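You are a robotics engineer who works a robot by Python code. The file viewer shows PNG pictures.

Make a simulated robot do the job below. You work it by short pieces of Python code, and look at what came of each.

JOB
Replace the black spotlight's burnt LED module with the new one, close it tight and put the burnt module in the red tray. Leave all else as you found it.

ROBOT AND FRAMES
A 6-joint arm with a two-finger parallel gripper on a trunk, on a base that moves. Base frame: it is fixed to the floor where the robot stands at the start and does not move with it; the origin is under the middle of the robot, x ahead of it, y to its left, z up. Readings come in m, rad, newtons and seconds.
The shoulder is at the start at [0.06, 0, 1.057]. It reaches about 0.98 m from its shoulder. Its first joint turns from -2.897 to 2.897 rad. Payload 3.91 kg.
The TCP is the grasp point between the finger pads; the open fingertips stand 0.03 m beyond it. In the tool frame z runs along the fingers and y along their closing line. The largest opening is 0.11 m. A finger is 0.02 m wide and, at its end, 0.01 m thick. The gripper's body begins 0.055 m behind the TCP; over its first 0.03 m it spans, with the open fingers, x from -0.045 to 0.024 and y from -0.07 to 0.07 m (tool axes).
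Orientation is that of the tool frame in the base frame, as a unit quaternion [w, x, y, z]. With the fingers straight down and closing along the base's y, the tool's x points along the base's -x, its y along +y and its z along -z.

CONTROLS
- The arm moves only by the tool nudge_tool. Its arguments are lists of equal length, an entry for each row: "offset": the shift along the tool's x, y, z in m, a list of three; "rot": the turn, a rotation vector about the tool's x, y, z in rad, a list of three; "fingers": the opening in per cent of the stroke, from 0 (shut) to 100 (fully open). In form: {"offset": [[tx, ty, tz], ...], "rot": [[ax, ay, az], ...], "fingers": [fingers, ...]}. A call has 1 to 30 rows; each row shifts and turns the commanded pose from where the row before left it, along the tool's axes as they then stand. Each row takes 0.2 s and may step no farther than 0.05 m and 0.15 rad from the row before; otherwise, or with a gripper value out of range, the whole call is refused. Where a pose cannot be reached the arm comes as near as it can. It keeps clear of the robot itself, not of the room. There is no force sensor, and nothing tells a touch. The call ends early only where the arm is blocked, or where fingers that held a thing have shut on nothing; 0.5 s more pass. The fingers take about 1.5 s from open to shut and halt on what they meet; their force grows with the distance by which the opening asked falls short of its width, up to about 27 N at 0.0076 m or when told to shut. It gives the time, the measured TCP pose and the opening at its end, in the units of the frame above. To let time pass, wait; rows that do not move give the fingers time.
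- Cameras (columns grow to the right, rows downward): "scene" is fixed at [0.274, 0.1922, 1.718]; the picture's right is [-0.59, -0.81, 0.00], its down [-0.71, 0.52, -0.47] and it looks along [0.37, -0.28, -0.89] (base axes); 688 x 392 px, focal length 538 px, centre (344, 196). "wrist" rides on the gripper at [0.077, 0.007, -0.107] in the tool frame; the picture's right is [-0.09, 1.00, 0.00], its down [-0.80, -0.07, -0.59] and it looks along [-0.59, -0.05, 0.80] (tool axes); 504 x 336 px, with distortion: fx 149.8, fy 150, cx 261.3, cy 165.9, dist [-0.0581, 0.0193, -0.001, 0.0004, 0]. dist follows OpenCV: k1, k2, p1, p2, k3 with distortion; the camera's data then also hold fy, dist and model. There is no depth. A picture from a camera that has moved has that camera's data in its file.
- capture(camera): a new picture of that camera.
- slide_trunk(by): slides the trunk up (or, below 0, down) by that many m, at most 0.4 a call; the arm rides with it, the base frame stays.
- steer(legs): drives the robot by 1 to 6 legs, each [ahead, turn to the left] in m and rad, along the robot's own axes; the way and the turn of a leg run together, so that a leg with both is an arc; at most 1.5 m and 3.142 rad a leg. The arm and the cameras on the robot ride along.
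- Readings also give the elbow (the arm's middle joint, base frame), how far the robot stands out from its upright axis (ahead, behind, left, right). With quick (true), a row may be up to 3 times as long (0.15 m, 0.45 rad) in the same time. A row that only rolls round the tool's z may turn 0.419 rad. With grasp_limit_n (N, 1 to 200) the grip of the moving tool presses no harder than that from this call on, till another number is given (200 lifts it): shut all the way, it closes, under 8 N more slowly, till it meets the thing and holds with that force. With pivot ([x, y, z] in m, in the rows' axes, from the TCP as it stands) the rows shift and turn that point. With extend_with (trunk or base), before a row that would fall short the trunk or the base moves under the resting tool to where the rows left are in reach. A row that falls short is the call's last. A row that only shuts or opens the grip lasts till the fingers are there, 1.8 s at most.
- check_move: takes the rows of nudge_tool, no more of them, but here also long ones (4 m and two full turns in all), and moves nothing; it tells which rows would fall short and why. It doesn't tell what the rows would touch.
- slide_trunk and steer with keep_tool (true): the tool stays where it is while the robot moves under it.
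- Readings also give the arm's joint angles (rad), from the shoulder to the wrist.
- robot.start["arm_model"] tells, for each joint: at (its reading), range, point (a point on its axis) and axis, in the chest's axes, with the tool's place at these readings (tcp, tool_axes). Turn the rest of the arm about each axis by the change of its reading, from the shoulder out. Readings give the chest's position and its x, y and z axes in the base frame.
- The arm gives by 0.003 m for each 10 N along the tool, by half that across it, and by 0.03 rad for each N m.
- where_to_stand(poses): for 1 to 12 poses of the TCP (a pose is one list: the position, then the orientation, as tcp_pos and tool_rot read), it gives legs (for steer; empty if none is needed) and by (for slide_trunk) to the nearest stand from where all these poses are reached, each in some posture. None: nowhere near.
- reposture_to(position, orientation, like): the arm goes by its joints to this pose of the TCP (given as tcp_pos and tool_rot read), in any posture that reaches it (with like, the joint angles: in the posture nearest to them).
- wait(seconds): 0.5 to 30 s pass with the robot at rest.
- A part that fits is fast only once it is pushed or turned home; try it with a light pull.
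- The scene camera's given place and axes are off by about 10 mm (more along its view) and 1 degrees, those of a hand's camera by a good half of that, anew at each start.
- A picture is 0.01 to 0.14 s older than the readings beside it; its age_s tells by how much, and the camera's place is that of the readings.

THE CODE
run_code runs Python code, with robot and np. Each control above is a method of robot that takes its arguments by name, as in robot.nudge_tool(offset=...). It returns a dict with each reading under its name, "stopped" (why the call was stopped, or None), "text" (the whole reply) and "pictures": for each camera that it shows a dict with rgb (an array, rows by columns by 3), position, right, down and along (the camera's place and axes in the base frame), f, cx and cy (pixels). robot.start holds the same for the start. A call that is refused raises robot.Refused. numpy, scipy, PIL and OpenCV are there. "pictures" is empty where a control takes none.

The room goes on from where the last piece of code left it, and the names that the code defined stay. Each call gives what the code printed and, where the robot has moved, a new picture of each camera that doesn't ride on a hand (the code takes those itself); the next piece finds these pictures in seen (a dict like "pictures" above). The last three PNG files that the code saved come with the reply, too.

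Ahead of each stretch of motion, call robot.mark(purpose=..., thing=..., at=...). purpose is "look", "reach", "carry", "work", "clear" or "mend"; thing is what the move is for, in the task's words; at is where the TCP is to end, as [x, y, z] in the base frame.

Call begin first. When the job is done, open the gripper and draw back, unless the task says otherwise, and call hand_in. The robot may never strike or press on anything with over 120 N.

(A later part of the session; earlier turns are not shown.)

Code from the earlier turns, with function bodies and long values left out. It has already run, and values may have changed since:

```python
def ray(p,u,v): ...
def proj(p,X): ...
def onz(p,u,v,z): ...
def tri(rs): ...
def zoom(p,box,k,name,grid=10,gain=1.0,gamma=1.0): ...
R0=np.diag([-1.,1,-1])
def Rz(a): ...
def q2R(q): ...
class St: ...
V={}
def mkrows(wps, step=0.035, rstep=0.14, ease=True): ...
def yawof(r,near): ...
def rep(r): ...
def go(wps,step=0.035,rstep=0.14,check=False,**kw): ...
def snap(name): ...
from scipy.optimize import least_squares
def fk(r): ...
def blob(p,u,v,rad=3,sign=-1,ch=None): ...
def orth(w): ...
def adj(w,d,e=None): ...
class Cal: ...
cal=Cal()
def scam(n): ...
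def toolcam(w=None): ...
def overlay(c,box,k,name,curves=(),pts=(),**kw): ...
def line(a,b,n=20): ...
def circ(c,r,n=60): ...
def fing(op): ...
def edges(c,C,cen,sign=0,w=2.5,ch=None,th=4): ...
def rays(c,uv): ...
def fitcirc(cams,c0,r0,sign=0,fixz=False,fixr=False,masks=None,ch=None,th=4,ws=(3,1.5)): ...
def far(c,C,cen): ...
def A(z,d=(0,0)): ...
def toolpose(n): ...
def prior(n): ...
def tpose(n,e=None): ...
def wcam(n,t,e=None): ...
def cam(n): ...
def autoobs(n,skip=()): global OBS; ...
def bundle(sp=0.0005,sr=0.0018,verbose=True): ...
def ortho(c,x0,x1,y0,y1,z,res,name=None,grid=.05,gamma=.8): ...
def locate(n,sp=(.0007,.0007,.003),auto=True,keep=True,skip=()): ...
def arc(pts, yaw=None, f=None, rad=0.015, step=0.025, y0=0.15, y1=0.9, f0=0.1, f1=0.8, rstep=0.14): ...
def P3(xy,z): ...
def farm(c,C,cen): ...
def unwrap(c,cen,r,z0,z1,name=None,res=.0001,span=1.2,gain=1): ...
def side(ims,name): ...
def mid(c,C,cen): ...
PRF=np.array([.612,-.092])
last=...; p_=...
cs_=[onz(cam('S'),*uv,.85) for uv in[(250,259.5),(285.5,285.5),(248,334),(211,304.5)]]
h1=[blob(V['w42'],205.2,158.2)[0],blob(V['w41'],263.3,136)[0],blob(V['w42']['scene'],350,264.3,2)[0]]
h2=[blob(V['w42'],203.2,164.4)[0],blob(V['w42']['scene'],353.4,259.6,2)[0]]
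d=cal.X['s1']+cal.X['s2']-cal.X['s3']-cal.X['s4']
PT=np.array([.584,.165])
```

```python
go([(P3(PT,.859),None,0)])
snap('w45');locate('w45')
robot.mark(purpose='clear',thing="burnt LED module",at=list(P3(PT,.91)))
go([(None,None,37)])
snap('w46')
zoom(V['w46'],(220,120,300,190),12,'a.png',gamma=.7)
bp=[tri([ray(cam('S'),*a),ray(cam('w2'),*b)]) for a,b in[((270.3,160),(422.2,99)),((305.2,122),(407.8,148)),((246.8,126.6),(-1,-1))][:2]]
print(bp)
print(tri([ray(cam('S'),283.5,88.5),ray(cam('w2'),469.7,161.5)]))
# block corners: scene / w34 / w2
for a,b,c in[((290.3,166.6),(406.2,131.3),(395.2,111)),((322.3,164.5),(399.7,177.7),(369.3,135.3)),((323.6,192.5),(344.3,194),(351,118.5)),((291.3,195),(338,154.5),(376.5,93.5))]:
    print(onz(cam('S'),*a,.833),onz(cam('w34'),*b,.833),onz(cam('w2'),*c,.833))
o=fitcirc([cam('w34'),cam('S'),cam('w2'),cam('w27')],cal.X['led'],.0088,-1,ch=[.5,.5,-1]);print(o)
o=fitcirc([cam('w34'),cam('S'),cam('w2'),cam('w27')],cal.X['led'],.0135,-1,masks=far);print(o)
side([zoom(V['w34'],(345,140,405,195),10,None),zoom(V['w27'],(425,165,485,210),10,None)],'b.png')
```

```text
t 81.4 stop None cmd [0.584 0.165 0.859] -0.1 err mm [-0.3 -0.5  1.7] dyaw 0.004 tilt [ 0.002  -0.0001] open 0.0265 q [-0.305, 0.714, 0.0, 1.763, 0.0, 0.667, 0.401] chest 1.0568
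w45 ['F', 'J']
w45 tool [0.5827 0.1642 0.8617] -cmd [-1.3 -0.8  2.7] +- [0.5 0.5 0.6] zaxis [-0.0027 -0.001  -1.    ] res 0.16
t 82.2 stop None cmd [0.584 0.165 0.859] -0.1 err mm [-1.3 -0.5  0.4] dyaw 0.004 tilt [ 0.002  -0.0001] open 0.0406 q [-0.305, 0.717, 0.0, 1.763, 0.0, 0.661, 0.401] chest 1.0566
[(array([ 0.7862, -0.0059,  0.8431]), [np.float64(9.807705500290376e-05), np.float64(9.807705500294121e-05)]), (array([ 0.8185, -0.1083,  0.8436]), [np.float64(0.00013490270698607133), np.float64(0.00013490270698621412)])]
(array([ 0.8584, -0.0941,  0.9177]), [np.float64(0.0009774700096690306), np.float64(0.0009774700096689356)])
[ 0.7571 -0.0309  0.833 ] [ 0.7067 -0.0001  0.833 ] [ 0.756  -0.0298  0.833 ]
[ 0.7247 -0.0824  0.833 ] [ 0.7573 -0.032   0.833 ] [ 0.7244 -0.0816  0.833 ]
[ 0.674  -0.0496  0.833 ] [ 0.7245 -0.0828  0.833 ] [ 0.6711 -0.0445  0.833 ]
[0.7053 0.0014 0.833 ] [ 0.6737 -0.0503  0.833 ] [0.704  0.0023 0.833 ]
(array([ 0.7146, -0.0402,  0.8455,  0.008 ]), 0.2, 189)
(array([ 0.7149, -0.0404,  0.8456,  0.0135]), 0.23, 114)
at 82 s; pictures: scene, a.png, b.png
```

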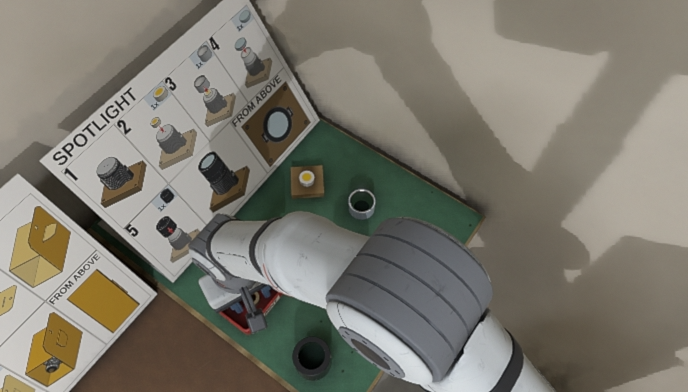

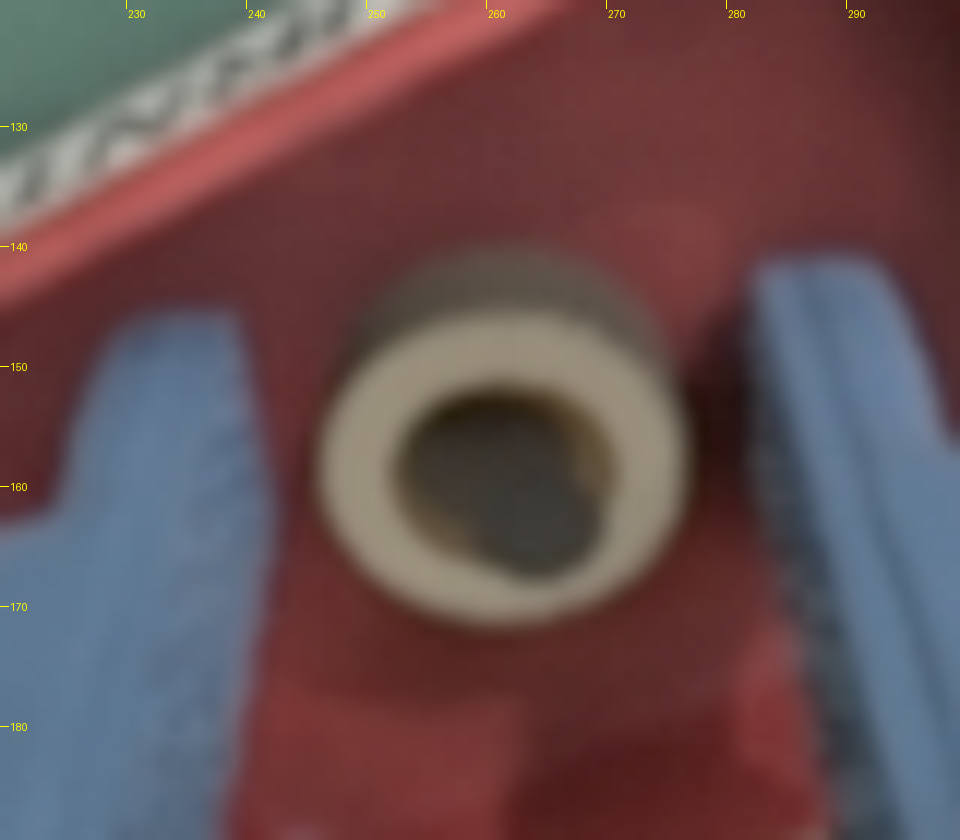

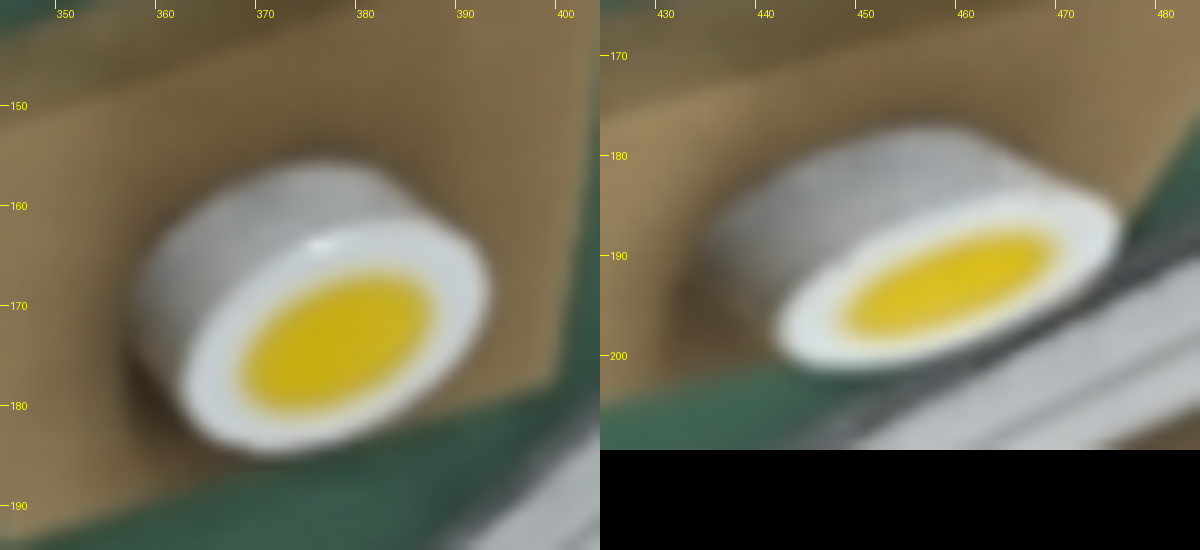

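```python
PN=np.array([.7149,-.0404])
robot.mark(purpose='reach',thing="new LED module",at=list(P3(PN,.866)))
go(arc([P3(PT,.915),P3(PN,.912),P3(PN,.886)],rad=[.025,.025],step=.035))
snap('w47');locate('w47')
print(fitcirc([cam('w47')],P3(PN,.8456),.008,-1,ch=[.5,.5,-1],fixz=True),fitcirc([cam('w47')],P3(PN,.8456),.0135,-1,masks=far,fixz=True))
overlay(cam('w47'),(0,0,504,230),3,'a.png',[circ(P3(PN,.8456),.0135,20)],pts=list(cal.X.values()),grid=20)
zoom(V['w47']['scene'],(200,210,400,350),6,'b.png')
```

```text
t 85.2 stop None cmd [ 0.7149 -0.0404  0.886 ] -0.1 err mm [ 0.7 -0.7 -1.4] dyaw 0.004 tilt [ 0.002  -0.0001] open 0.0406 q [0.063, 0.89, 0.0, 1.312, 0.0, 0.941, 0.033] chest 1.0567
w47 ['G']
w47 tool [ 0.714  -0.0406  0.8865] -cmd [-0.9 -0.2  0.5] +- [0.8 0.7 1.1] zaxis [-0.0015 -0.0001 -1.    ] res 0.03
(array([ 0.7148, -0.039 ,  0.8456,  0.0083]), 0.01, 50) (array([ 0.7145, -0.0391,  0.8456,  0.0139]), 0.01, 31)
at 85 s; pictures: scene, a.png, b.png
```

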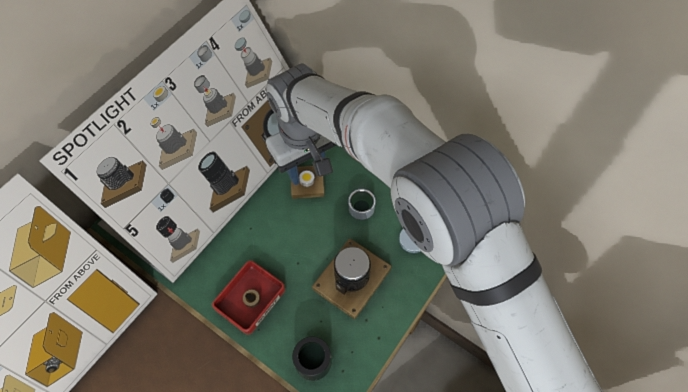

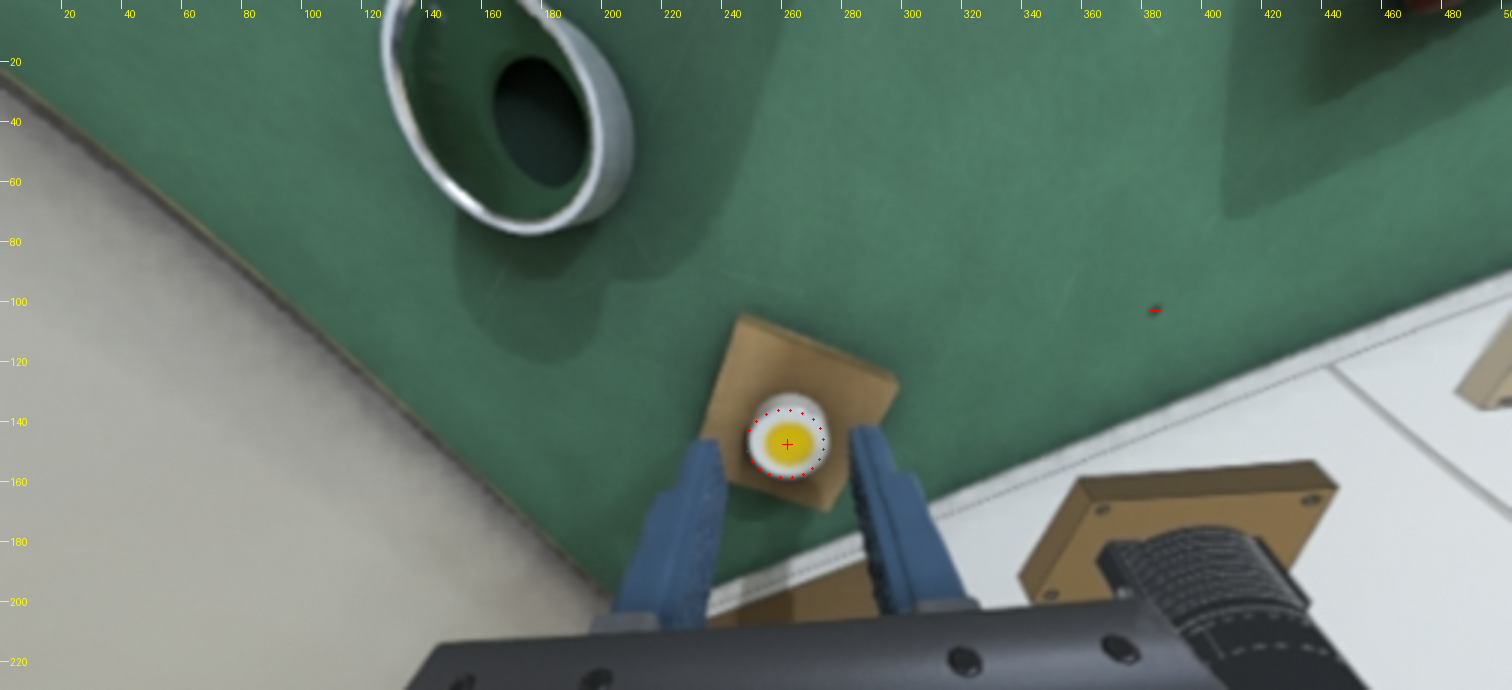

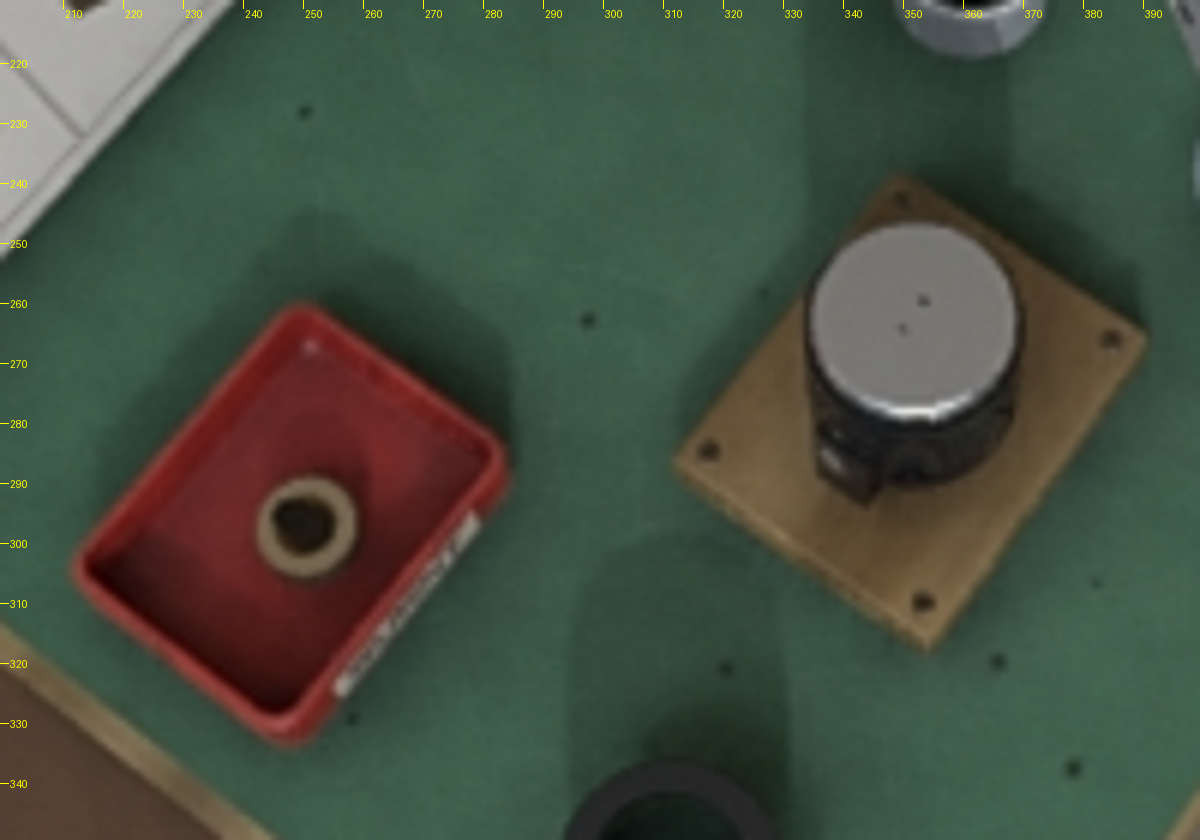

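```python
PN2=PN+[.0007,.0014]
go([(P3(PN2,.8658),None,37)],step=.011)
snap('w48');locate('w48')
def ledin(n,z=.0205): 
    t=toolcam(V[n]);print(n,fitcirc([t],[0,0,z],.008,-1,ch=[.5,.5,-1],fixz=True),fitcirc([t],[0,0,z],.0135,-1,masks=far,fixz=True))
ledin('w48')
go([(None,None,0)])
snap('w49');locate('w49');ledin('w49')
robot.mark(purpose='carry',thing="new LED module",at=list(A(.935)))
go([(P3(PN2,.877),None,0,.004)])
snap('w50');locate('w50');ledin('w50')
side([zoom(V[n],(210,100,310,190),6,None) for n in('w49','w50')],'a.png')
zoom(V['w50']['scene'],(270,140,350,215),10,'b.png')
```

```text
t 86.0 stop None cmd [ 0.7156 -0.039   0.8658] -0.1 err mm [-0.8 -0.2  1.2] dyaw 0.004 tilt [ 0.002  -0.0001] open 0.0406 q [0.059, 0.92, 0.0, 1.316, 0.0, 0.908, 0.037] chest 1.0567
w48 []
w48 (array([-0.0011, -0.0009,  0.0205,  0.0083]), 0.05, 50) (array([-0.0008, -0.0009,  0.0205,  0.014 ]), 0.01, 30)
t 86.8 stop None cmd [ 0.7156 -0.039   0.8658] -0.1 err mm [-0.6 -0.2  1.2] dyaw 0.004 tilt [ 0.002  -0.0001] open 0.0264 q [0.059, 0.92, 0.0, 1.314, 0.0, 0.908, 0.037] chest 1.0567
w49 []
w49 (array([-0.001 ,  0.0002,  0.0205,  0.0083]), 0.09, 50) (array([-0.0013,  0.    ,  0.0205,  0.0135]), 0.09, 30)
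t 87.8 stop None cmd [ 0.7156 -0.039   0.877 ] -0.1 err mm [0.2 0.2 0.9] dyaw 0.004 tilt [ 0.002  -0.0001] open 0.0264 q [0.059, 0.906, 0.0, 1.311, 0.0, 0.927, 0.037] chest 1.0567
w50 []
w50 (array([-0.001 ,  0.0002,  0.0205,  0.0083]), 0.02, 50) (array([-0.0013, -0.    ,  0.0205,  0.0135]), 0.08, 30)
at 88 s; pictures: scene, a.png, b.png
```

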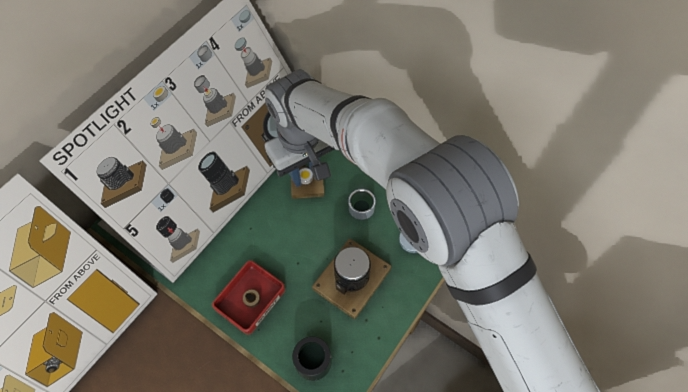

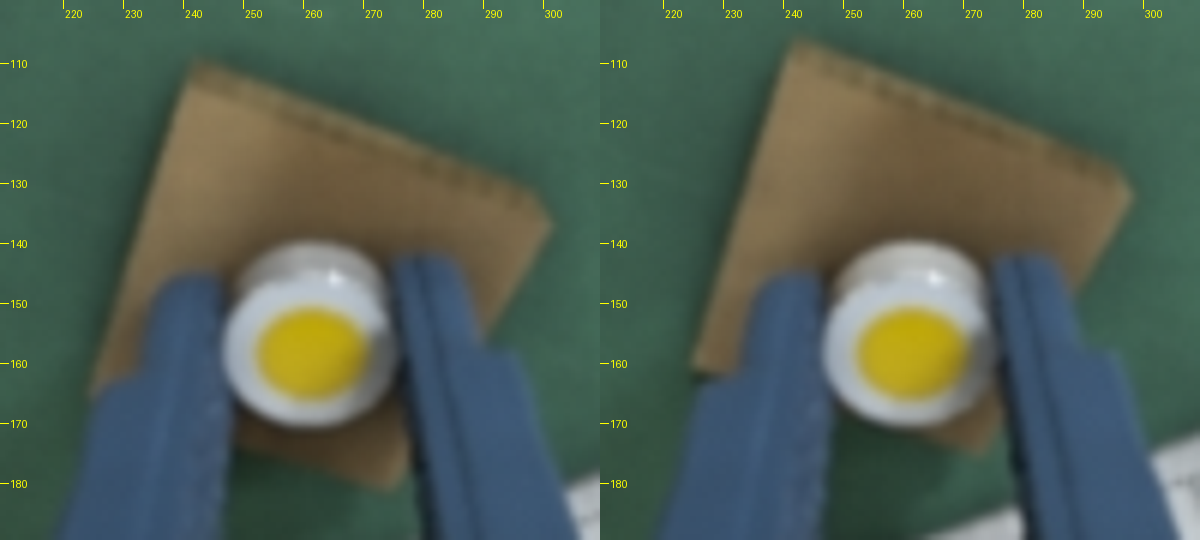

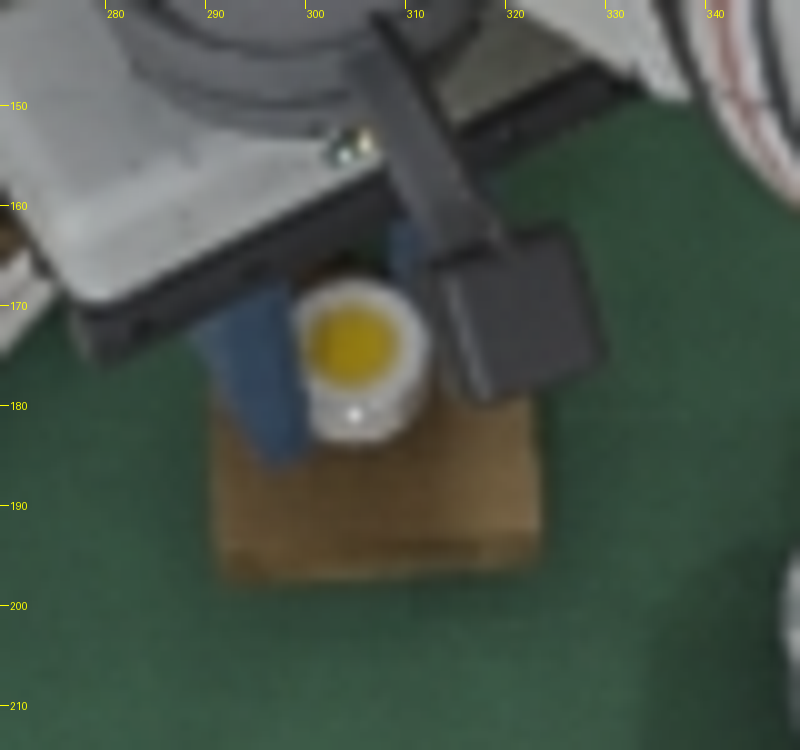

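```python
go(arc([P3(PN2,.922)],step=.025))
snap('w51');locate('w51');ledin('w51')
zoom(V['w51'],(220,90,300,175),12,'a.png')
zoom(V['w51']['scene'],(270,140,350,215),10,'b.png')
```

```text
t 88.7 stop None cmd [ 0.7156 -0.039   0.922 ] -0.1 err mm [0.  2.2 0.5] dyaw 0.004 tilt [ 0.002  -0.0001] open 0.0264 q [0.056, 0.843, 0.0, 1.295, 0.0, 1.004, 0.04] chest 1.0566
w51 []
w51 (array([-0.001 ,  0.0002,  0.0205,  0.0083]), 0.01, 50) (array([-0.001 , -0.0001,  0.0205,  0.0134]), 0.1, 22)
at 89 s; pictures: scene, a.png, b.png
```

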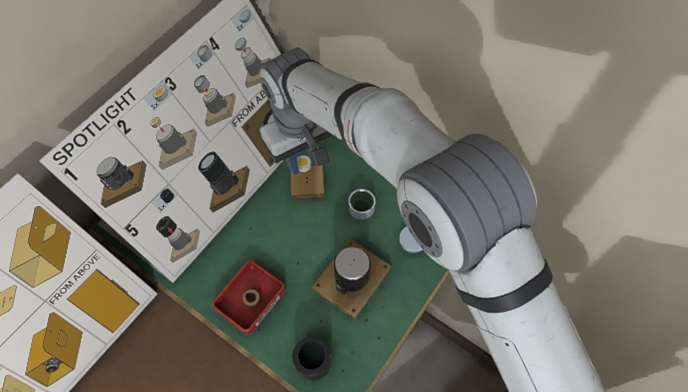

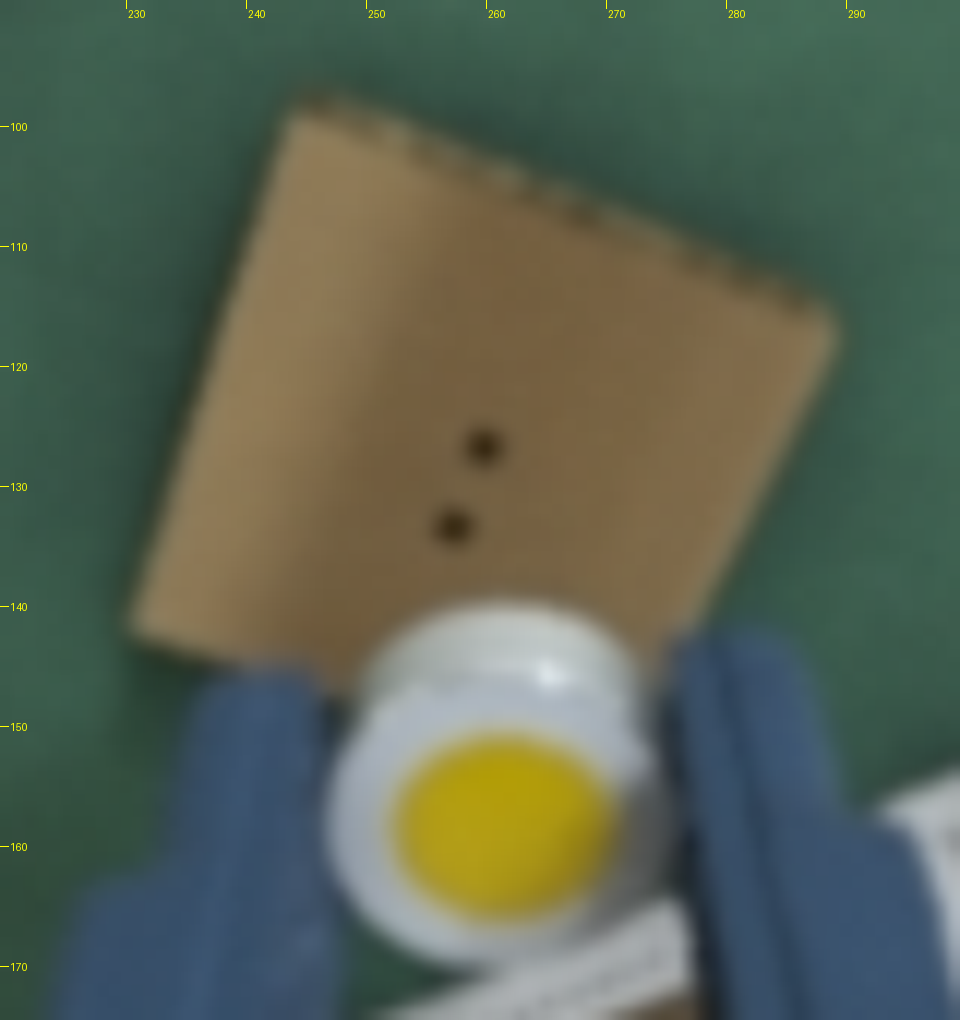

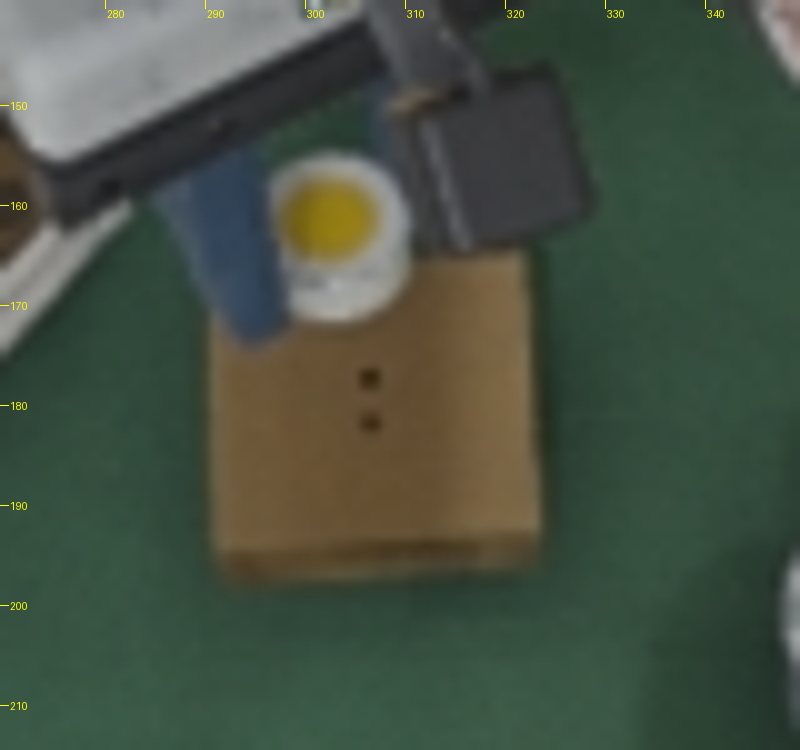

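```python
for c,a,b,r_ in[(cam('w51'),(259.9,126.7),(257.3,133.4),4),(scam('w51'),(306.5,177.3),(306.6,181.7),2)]:
    a=onz(c,*blob(c,*a,r_)[0],.8335);b=onz(c,*blob(c,*b,r_)[0],.8335);print((a+b)/2,np.linalg.norm(a-b),np.arctan((a-b)[1]/(a-b)[0]))
def sq(x,h=.03,n=14):
    t=np.linspace(-.85,.85,n)*h;o=np.ones(n)*h
    L=np.vstack([np.c_[o,t],np.c_[-t,o],np.c_[-o,-t],np.c_[t,-o]])
    return np.c_[L@Rz(x[3])[:2,:2].T+x[:2],np.full(4*n,x[2])],np.repeat(np.arange(4),n)
for n,z in[('w47',.053),('w48',.033),('w49',.033),('w50',.044),('w51',.089)]:
    t=toolcam(V[n]);x=np.array([-.001,0,z,.467])
    for w_ in(3,1.5):
        C,sd=sq(x);e=edges(t,C,x[:3],-1,w_,ch=[1,-1,0],th=6);m=~np.isnan(e[:,0])&(sd!=0)
        out=proj(t,x[:3]+(C-x[:3])*1.13).round().astype(int);col=t['rgb'][out[:,1],out[:,0]].astype(int);m&=(col[:,1]>col[:,2]+4)&(col[:,1]>col[:,0]+10)
        d=rays(t,e[m]);s_=sd[m]
        def f(y):
            P=t['position']+d*((y[2]-t['position'][2])/d[:,2])[:,None];a=y[3]+s_*np.pi/2
            return ((P[:,0]-y[0])*np.cos(a)+(P[:,1]-y[1])*np.sin(a)-.03)*1000
        s=least_squares(f,x,loss='soft_l1',f_scale=.2,x_scale=.001);x=s.x
    print(n,x,np.bincount(s_,minlength=4),np.abs(s.fun).mean().round(2),tpose(n)[0][2]-x[2])
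for n in('w38','w41','w42','w43'): print(n,fitcirc([toolcam(V[n])],[0,0,.0205],.0135,-1,masks=far,fixz=True,ch=[1,.5,-1],th=2))
```

```text
[ 0.7161 -0.0411  0.8335] 0.009792500742476083 -0.5426995867838365
[ 0.7152 -0.0396  0.8335] 0.009606188312483062 -0.5837183362178638
w47 [0.0008 0.0018 0.0503 0.4814] [ 0  8  9 11] 0.19 0.8362527653276521
w48 [-0.0013 -0.0012  0.0318  0.4686] [0 6 9 8] 0.23 0.8340397594829829
w49 [-0.0003 -0.0008  0.0306  0.4749] [ 0  5  7 14] 0.18 0.8353044210201188
w50 [ 0.0001 -0.0019  0.0407  0.4685] [ 0  6  6 14] 0.26 0.8361487309615044
w51 [ 0.0003 -0.0031  0.0857  0.474 ] [ 0  7  2 14] 0.21 0.836458542752002
w38 (array([0.0002, 0.0001, 0.0205, 0.0135]), 0.1, 26)
w41 (array([0.0001, 0.    , 0.0205, 0.0134]), 0.12, 30)
w42 (array([0.    , 0.0001, 0.0205, 0.0134]), 0.13, 30)
w43 (array([-0.0001,  0.0002,  0.0205,  0.0135]), 0.11, 26)
at 89 s; pictures: none, as the robot has not moved
```

```python
SK=np.array([.5130,.0058]);YW=-.795
def tgt(off,yaw,cen=None): return (SK if cen is None else cen)-((Rz(yaw)@R0)@np.array([off[0],off[1],0]))[:2]
T=tgt((-.0012,.0001),YW);print(T)
go(arc([P3(PN2+(T-PN2)*.15,.965),P3(T,.965),P3(T,.946)],yaw=YW,y0=0,y1=.75,rad=[.03,.015],step=.035))
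snap('w52');locate('w52');ledin('w52')
def held(n,off):
    p,R=tpose(n);M=R@R0.T;X=p+R@np.array(off);print('held at',X,'off mm',((X[:2]-SK)*1000).round(2),'yaw',np.arctan2(M[1,0],M[0,0]).round(4));return X
held('w52',(-.0012,.0001,.038))
def sides(c,C,cen):
    uv=proj(c,C);return (uv[:,1]<140)&(np.abs(uv[:,0]-261)>12)
overlay(cam('w52'),(210,90,310,185),10,'a.png',[circ(P3(SK,.9016),.027)],pts=list(cal.X.values()))
```

```text
[0.5121 0.0066]
t 90.9 stop None cmd [0.5121 0.0066 0.946 ] -0.795 err mm [-2.4 -1.1  0.2] dyaw 0.0091 tilt [-0.0011  0.0026] open 0.0264 q [-0.014, 0.387, 0.0, 2.066, 0.0, 0.686, 0.801] chest 1.0567
w52 ['A', 'B', 'C', 'D', 'F', 'G', 'H', 'K', 's1', 's2', 's3']
w52 tool [0.5109 0.0064 0.9459] -cmd [-1.1 -0.2 -0.1] +- [0.2 0.2 0.2] zaxis [ 0.0013 -0.0005 -1.    ] res 0.29
w52 (array([-0.001 ,  0.0002,  0.0205,  0.0084]), 0.01, 50) (array([-0.0011,  0.0001,  0.0205,  0.0136]), 0.02, 30)
held at [0.5119 0.0056 0.9079] off mm [-1.08 -0.17] yaw -0.7817
at 91 s; pictures: scene, a.png
```

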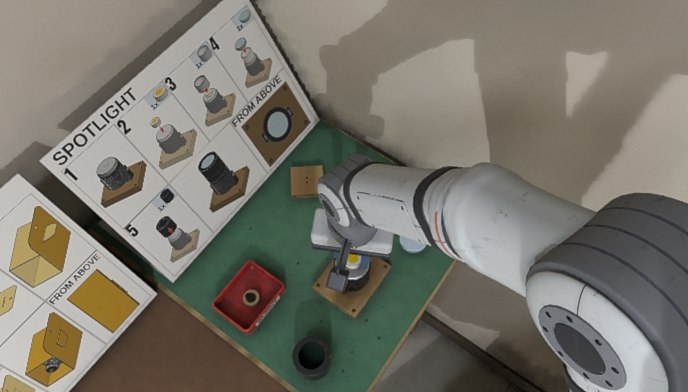

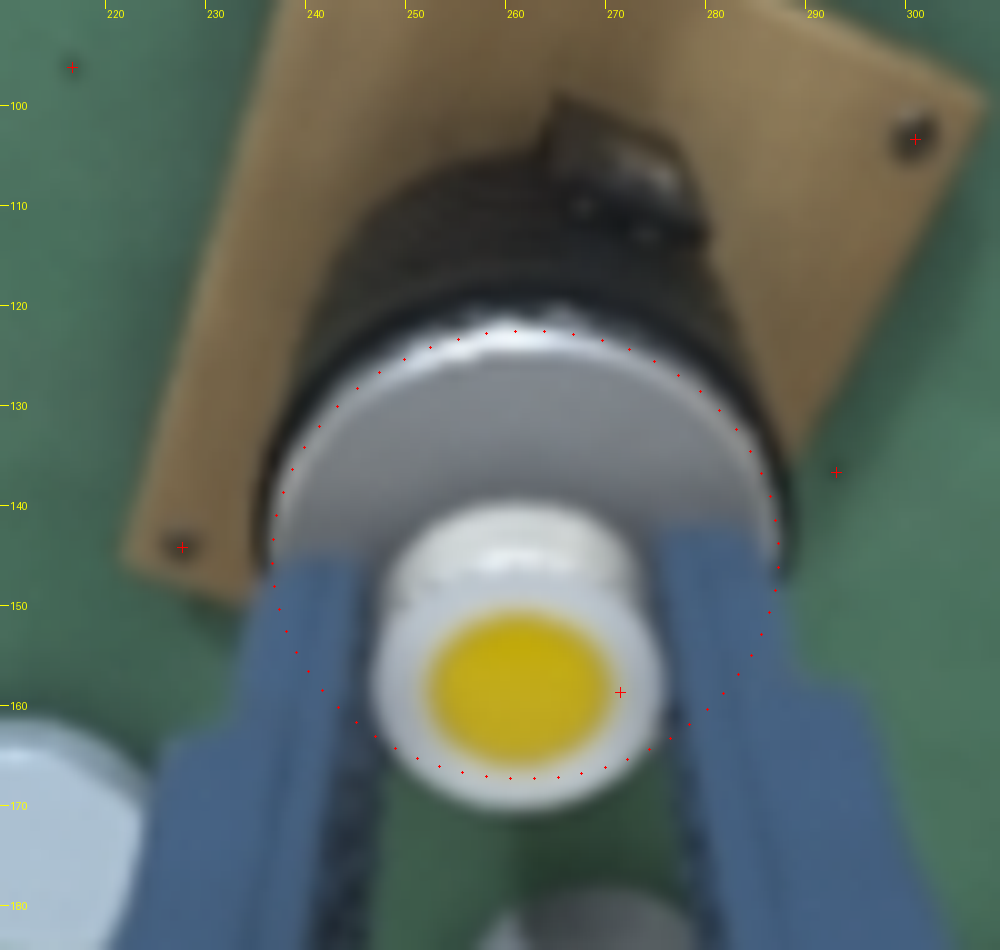

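```python
T=T+[.0010,.0001]
go([(P3(T,.9415),-.806,0,.003)])
snap('w53');locate('w53');ledin('w53')
held('w53',(-.0011,.0001,.038))
```

```text
t 91.5 stop None cmd [0.5131 0.0067 0.9415] -0.806 err mm [-0.7 -1.3  0.1] dyaw 0.0004 tilt [0. 0.] open 0.0264 q [-0.016, 0.396, 0.0, 2.065, 0.0, 0.681, 0.82] chest 1.0567
w53 ['A', 'B', 'C', 'D', 'F', 'G', 'H', 'K', 's1', 's2']
w53 tool [0.5117 0.0071 0.9428] -cmd [-1.4  0.4  1.3] +- [0.2 0.2 0.2] zaxis [ 0.0007 -0.0007 -1.    ] res 0.25
w53 (array([-0.001 ,  0.0003,  0.0205,  0.0084]), 0.02, 50) (array([-0.0011,  0.0001,  0.0205,  0.0135]), 0.04, 30)
held at [0.5126 0.0063 0.9048] off mm [-0.44  0.51] yaw -0.7957
at 92 s; pictures: scene
```

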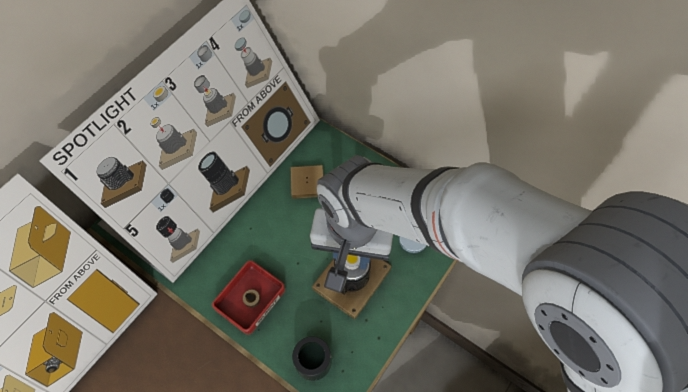

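```python
T=T+[.0004,-.0005]
robot.mark(purpose='work',thing="new LED module (press home)",at=list(P3(T,.935)))
go([(P3(T,.940),None,0,.003),(P3(T,.9355),None,0,.0016)])
snap('w54');locate('w54');ledin('w54')
held('w54',(-.0011,.0001,.038))
```

```text
t 92.6 stop None cmd [0.5135 0.0062 0.9355] -0.806 err mm [-1.3 -0.7  2. ] dyaw 0.0049 tilt [0. 0.] open 0.0264 q [-0.014, 0.407, 0.0, 2.065, 0.0, 0.672, 0.815] chest 1.0568
w54 ['A', 'B', 'C', 'D', 'F', 'G', 'H', 'K', 's1', 's2']
w54 tool [0.512  0.0065 0.9389] -cmd [-1.4  0.3  3.4] +- [0.2 0.2 0.2] zaxis [-0.0004  0.     -1.    ] res 0.19
w54 (array([-0.001 ,  0.0003,  0.0205,  0.0084]), 0.01, 50) (array([-0.0013,  0.0001,  0.0205,  0.0135]), 0.09, 30)
held at [0.5129 0.0058 0.9009] off mm [-0.13  0.01] yaw -0.7963
at 93 s; pictures: scene
```

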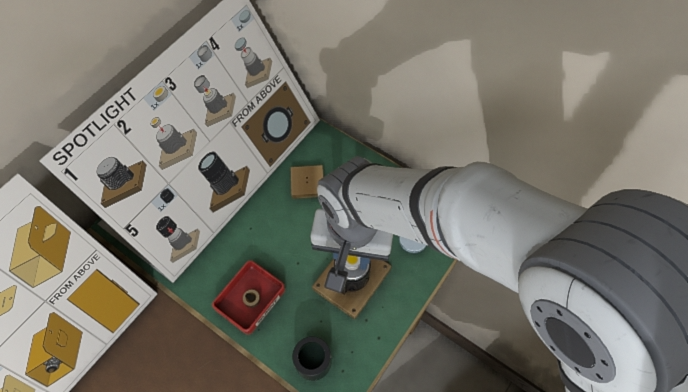

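```python
go([(P3(T,.932),None,0,.0015)])
snap('w55');p_=locate('w55');ledin('w55');held('w55',(-.0011,.0001,.038));last='w55'
if p_[2]<.9382:
    go([(P3(T,.9285),None,0,.0015)])
    snap('w56');p_=locate('w56');ledin('w56');held('w56',(-.0011,.0001,.038));last='w56'
zoom(V[last],(200,90,320,195),9,'a.png')
```

```text
t 93.6 stop None cmd [0.5135 0.0062 0.932 ] -0.806 err mm [-1.1 -0.1  2. ] dyaw 0.0049 tilt [0. 0.] open 0.0264 q [-0.014, 0.412, 0.0, 2.066, 0.0, 0.661, 0.817] chest 1.0576
w55 ['A', 'B', 'C', 'D', 'F', 'G', 'H', 'K', 's1', 's2']
w55 tool [0.5121 0.0064 0.9357] -cmd [-1.4  0.2  3.7] +- [0.2 0.1 0.2] zaxis [ 0.0016 -0.0005 -1.    ] res 0.22
w55 (array([-0.001 ,  0.0003,  0.0205,  0.0084]), 0.01, 50) (array([-0.001 ,  0.0001,  0.0205,  0.0136]), 0.09, 30)
held at [0.513  0.0057 0.8977] off mm [-0.02 -0.1 ] yaw -0.7964
t 94.2 stop None cmd [0.5135 0.0062 0.9285] -0.806 err mm [-1.1 -0.1  5.5] dyaw 0.0049 tilt [0. 0.] open 0.0264 q [-0.014, 0.415, 0.0, 2.065, 0.0, 0.663, 0.815] chest 1.0579
w56 ['A', 'B', 'C', 'F', 'G', 'H', 'K', 's1', 's2']
w56 tool [0.512  0.0064 0.9351] -cmd [-1.4  0.2  6.6] +- [0.2 0.2 0.2] zaxis [ 0.0007 -0.0004 -1.    ] res 0.17
w56 (array([-0.001 ,  0.0003,  0.0205,  0.0084]), 0.01, 50) (array([-0.001 ,  0.0001,  0.0205,  0.0136]), 0.02, 30)
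held at [0.5129 0.0056 0.8971] off mm [-0.08 -0.16] yaw -0.7965
at 94 s; pictures: scene, a.png
```

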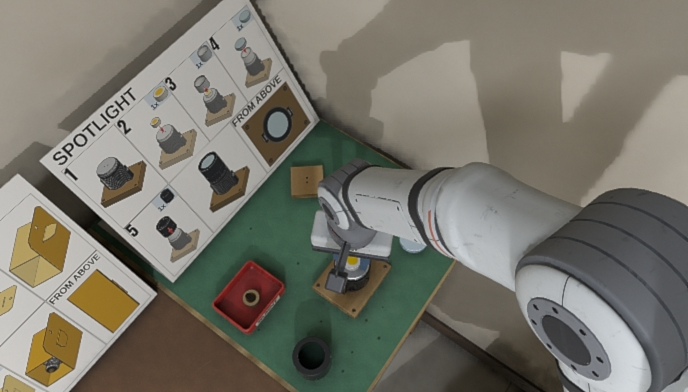

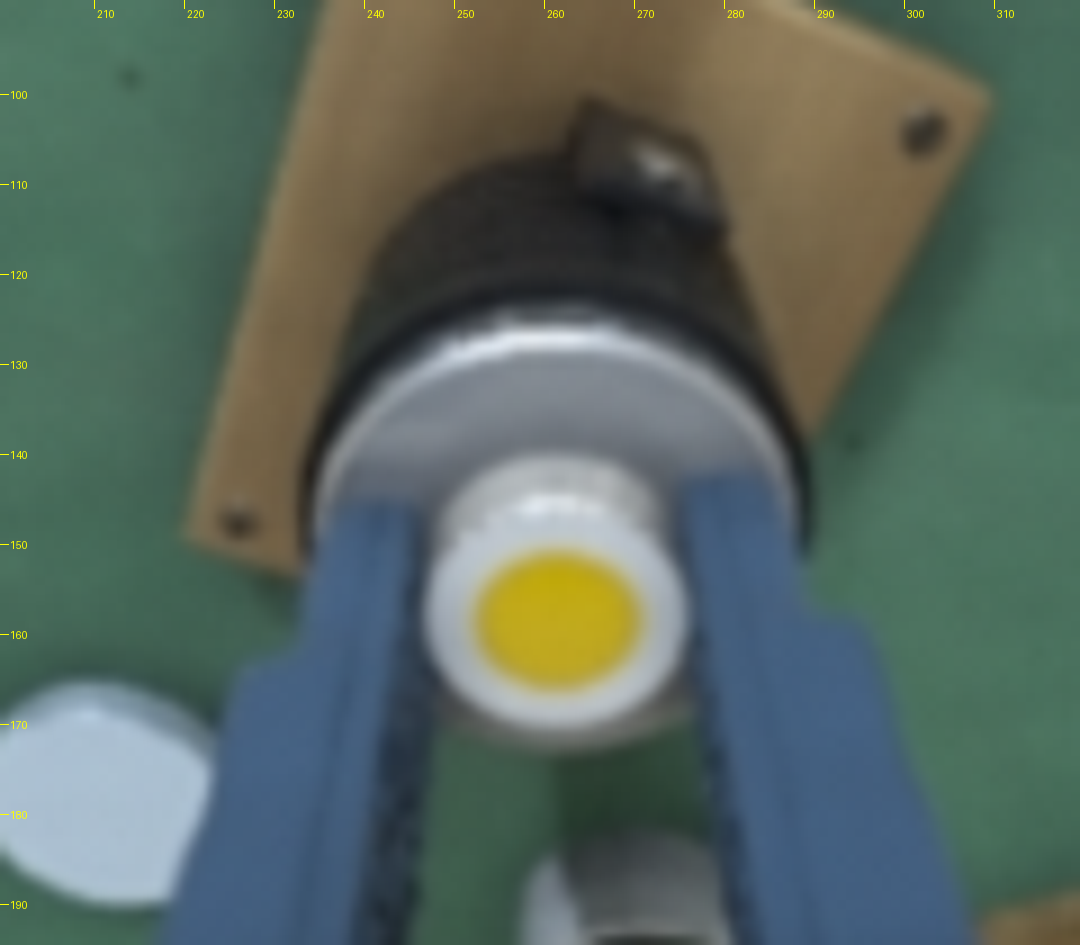

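```python
go([(P3(T,.937),None,0,.003)])
snap('w57');p_=locate('w57');ledin('w57');held('w57',(-.0011,.0001,.038))
```

```text
t 95.0 stop None cmd [0.5135 0.0062 0.937 ] -0.806 err mm [-1.  -0.1 -3. ] dyaw 0.0049 tilt [0. 0.] open 0.0264 q [-0.014, 0.41, 0.0, 2.068, 0.0, 0.663, 0.815] chest 1.0569
w57 ['A', 'B', 'C', 'D', 'F', 'G', 'H', 'K', 's1', 's2']
w57 tool [0.512  0.0064 0.9352] -cmd [-1.5  0.2 -1.8] +- [0.2 0.1 0.2] zaxis [ 0.0007 -0.0003 -1.    ] res 0.2
w57 (array([-0.001 ,  0.0002,  0.0205,  0.0084]), 0.01, 50) (array([-0.001 ,  0.    ,  0.0205,  0.0136]), 0.01, 30)
held at [0.5129 0.0057 0.8972] off mm [-0.1  -0.12] yaw -0.7963
at 95 s; pictures: scene
```

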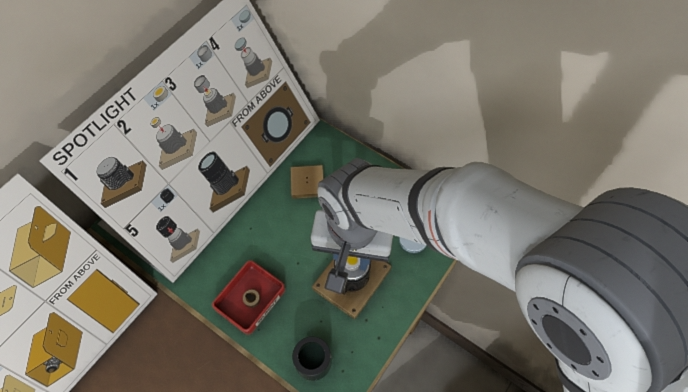

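```python
robot.mark(purpose='clear',thing="new LED module",at=list(P3(T,.96)))
go([(P3(T,.9348),None,0),(None,None,38)])
robot.mark(purpose='reach',thing="reflector",at=list(P3(PRF,.856)))
go(arc([P3(T,.962),P3(PRF,.962),P3(PRF,.886)],yaw=-.9,f=56,f0=0,f1=.6,rad=[.012,.05],step=.035))
snap('w58');locate('w58')
p_,R_=tpose('w58');o=fitcirc([cam('w58')],P3(PRF,.8482),.0212,1,fixz=True);print(o,o[0][:2]-p_[:2])
o=fitcirc([cam('w58')],P3(PRF,.8482),.0243,-1,fixz=True,masks=far);print(o,o[0][:2]-p_[:2])
print('led',fitcirc([scam('w58')],A(.9145),.008,-1,ch=[.5,.5,-1],fixz=True))
overlay(cam('w58'),(200,90,320,195),9,'a.png',[circ(o[0][:3],o[0][3])])
zoom(V['w58']['scene'],(300,220,400,330),8,'b.png')
```

```text
t 95.7 stop None cmd [0.5135 0.0062 0.9348] -0.806 err mm [-0.7 -0.1 -0.8] dyaw 0.0049 tilt [0. 0.] open 0.0415 q [-0.014, 0.412, 0.0, 2.066, 0.0, 0.663, 0.815] chest 1.0573
t 97.7 stop None cmd [ 0.612 -0.092  0.886] -0.9 err mm [ 0.   0.7 -2.3] dyaw 0.004 tilt [ 0.0027 -0.0035] open 0.0616 q [0.164, 0.695, 0.0, 1.716, 0.005, 0.735, 0.728] chest 1.0572
w58 ['H', 'I']
w58 tool [ 0.6124 -0.0902  0.8852] -cmd [ 0.4  1.8 -0.8] +- [0.5 0.7 0.6] zaxis [-0.0043  0.004  -1.    ] res 0.16
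(array([ 0.6134, -0.0909,  0.8482,  0.0213]), 0.2, 50) [ 0.001  -0.0007]
(array([ 0.6139, -0.0913,  0.8482,  0.0243]), 0.1, 28) [ 0.0016 -0.0012]
led (array([0.5127, 0.0057, 0.9145, 0.0079]), 0.01, 50)
at 98 s; pictures: scene, a.png, b.png
```

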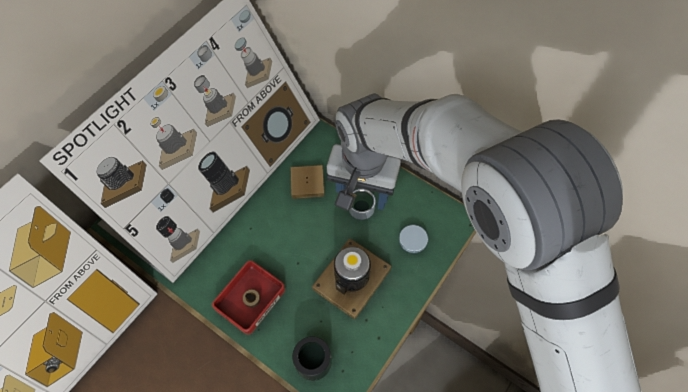

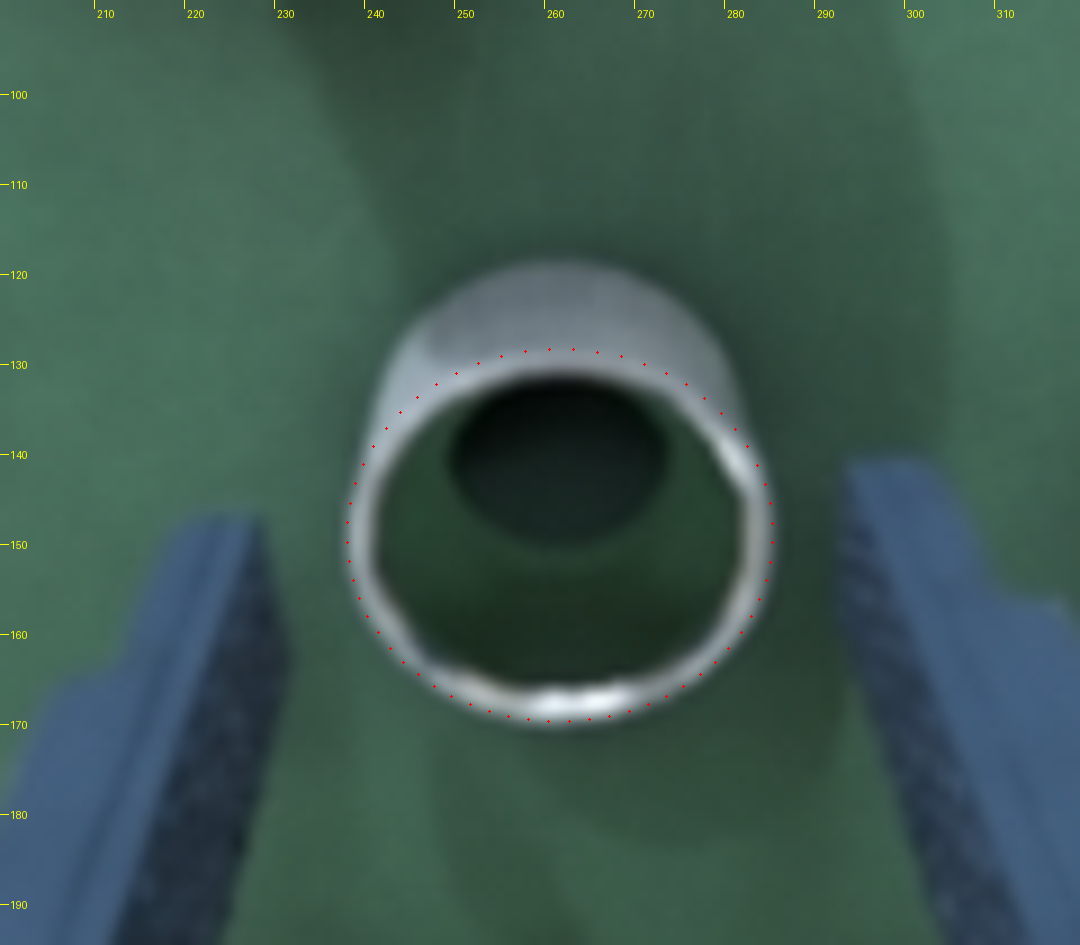

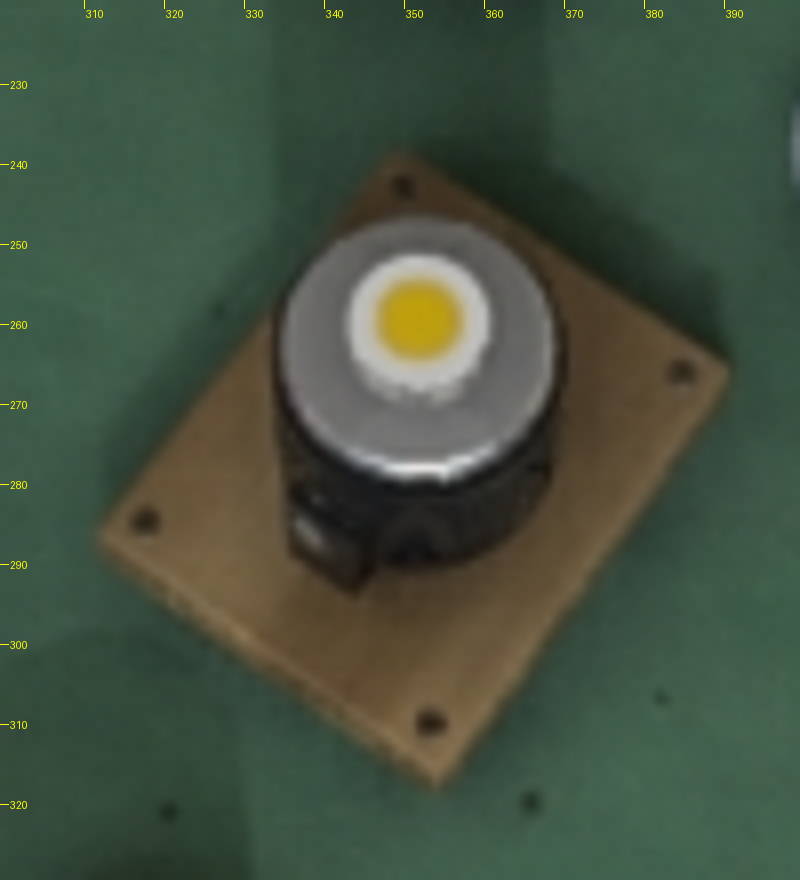

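```python
PR2=PRF+[.0009,-.0006]
go([(P3(PR2,.856),None,56)],step=.012)
go([(None,None,0)],grasp_limit_n=16)
snap('w59');locate('w59')
def refin(n): print(n,fitcirc([toolcam(V[n])],[0,0,.009],.0212,1,fixr=True,fixz=True),fitcirc([toolcam(V[n])],[0,0,.009],.0243,-1,masks=far,fixr=True,fixz=True))
refin('w59');refin('w34')
robot.mark(purpose='carry',thing="reflector",at=list(A(.939)))
T=SK+[0,-.0005]
go(arc([P3(PR2,.972),P3(T,.972),P3(T,.956)],rad=[.055,.014],step=.035))
snap('w60');locate('w60');refin('w60');refin('w33')
held('w60',(0,0,.0365));held('w32',(0,0,.0365))
side([zoom(V[n],(210,100,310,190),6,None) for n in('w33','w60')],'a.png')
```

```text
t 98.7 stop None cmd [ 0.6129 -0.0926  0.856 ] -0.9 err mm [-0.3  1.2 -0.9] dyaw 0.004 tilt [ 0.0009 -0.0027] open 0.0616 q [0.166, 0.744, 0.0, 1.721, 0.005, 0.681, 0.726] chest 1.0572
t 100.1 stop None cmd [ 0.6129 -0.0926  0.856 ] -0.9 err mm [-1.6  1.9  0.5] dyaw 0.004 tilt [ 0.0009 -0.0027] open 0.0472 q [0.166, 0.744, 0.0, 1.719, 0.005, 0.681, 0.726] chest 1.0572
w59 ['H']
w59 tool [ 0.6125 -0.0918  0.8566] -cmd [-0.4  0.8  0.6] +- [0.6 0.7 0.6] zaxis [-0.0016  0.0035 -1.    ] res 0.01
w59 (array([-0.0011,  0.0002,  0.009 ,  0.0212]), 0.16, 49) (array([-0.0021,  0.0001,  0.009 ,  0.0243]), 0.14, 28)
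w34 (array([-0.0002,  0.0003,  0.009 ,  0.0212]), 0.14, 49) (array([-0.0011,  0.0001,  0.009 ,  0.0243]), 0.21, 28)
t 102.4 stop None cmd [0.513  0.0053 0.956 ] -0.9 err mm [-0.8 -0.8 -2.4] dyaw 0.004 tilt [0. 0.] open 0.0472 q [-0.012, 0.379, 0.0, 2.056, 0.0, 0.709, 0.906] chest 1.0572
w60 ['A', 'B', 'C', 'D', 'F', 'G', 'H', 'K', 's1', 's2']
w60 tool [0.5129 0.0061 0.9531] -cmd [-0.1  0.8 -2.9] +- [0.2 0.2 0.2] zaxis [-0.0006 -0.0007 -1.    ] res 0.14
w60 (array([-0.0009,  0.0002,  0.009 ,  0.0212]), 0.18, 41) (array([-0.0019,  0.    ,  0.009 ,  0.0243]), 0.26, 28)
w33 (array([-0.0001,  0.0002,  0.009 ,  0.0212]), 0.16, 45) (array([-0.0009,  0.0001,  0.009 ,  0.0243]), 0.34, 28)
held at [0.5128 0.0061 0.9166] off mm [-0.16  0.3 ] yaw -0.8891
held at [0.5129 0.0061 0.9027] off mm [-0.13  0.3 ] yaw -0.8939
at 102 s; pictures: scene, a.png
```

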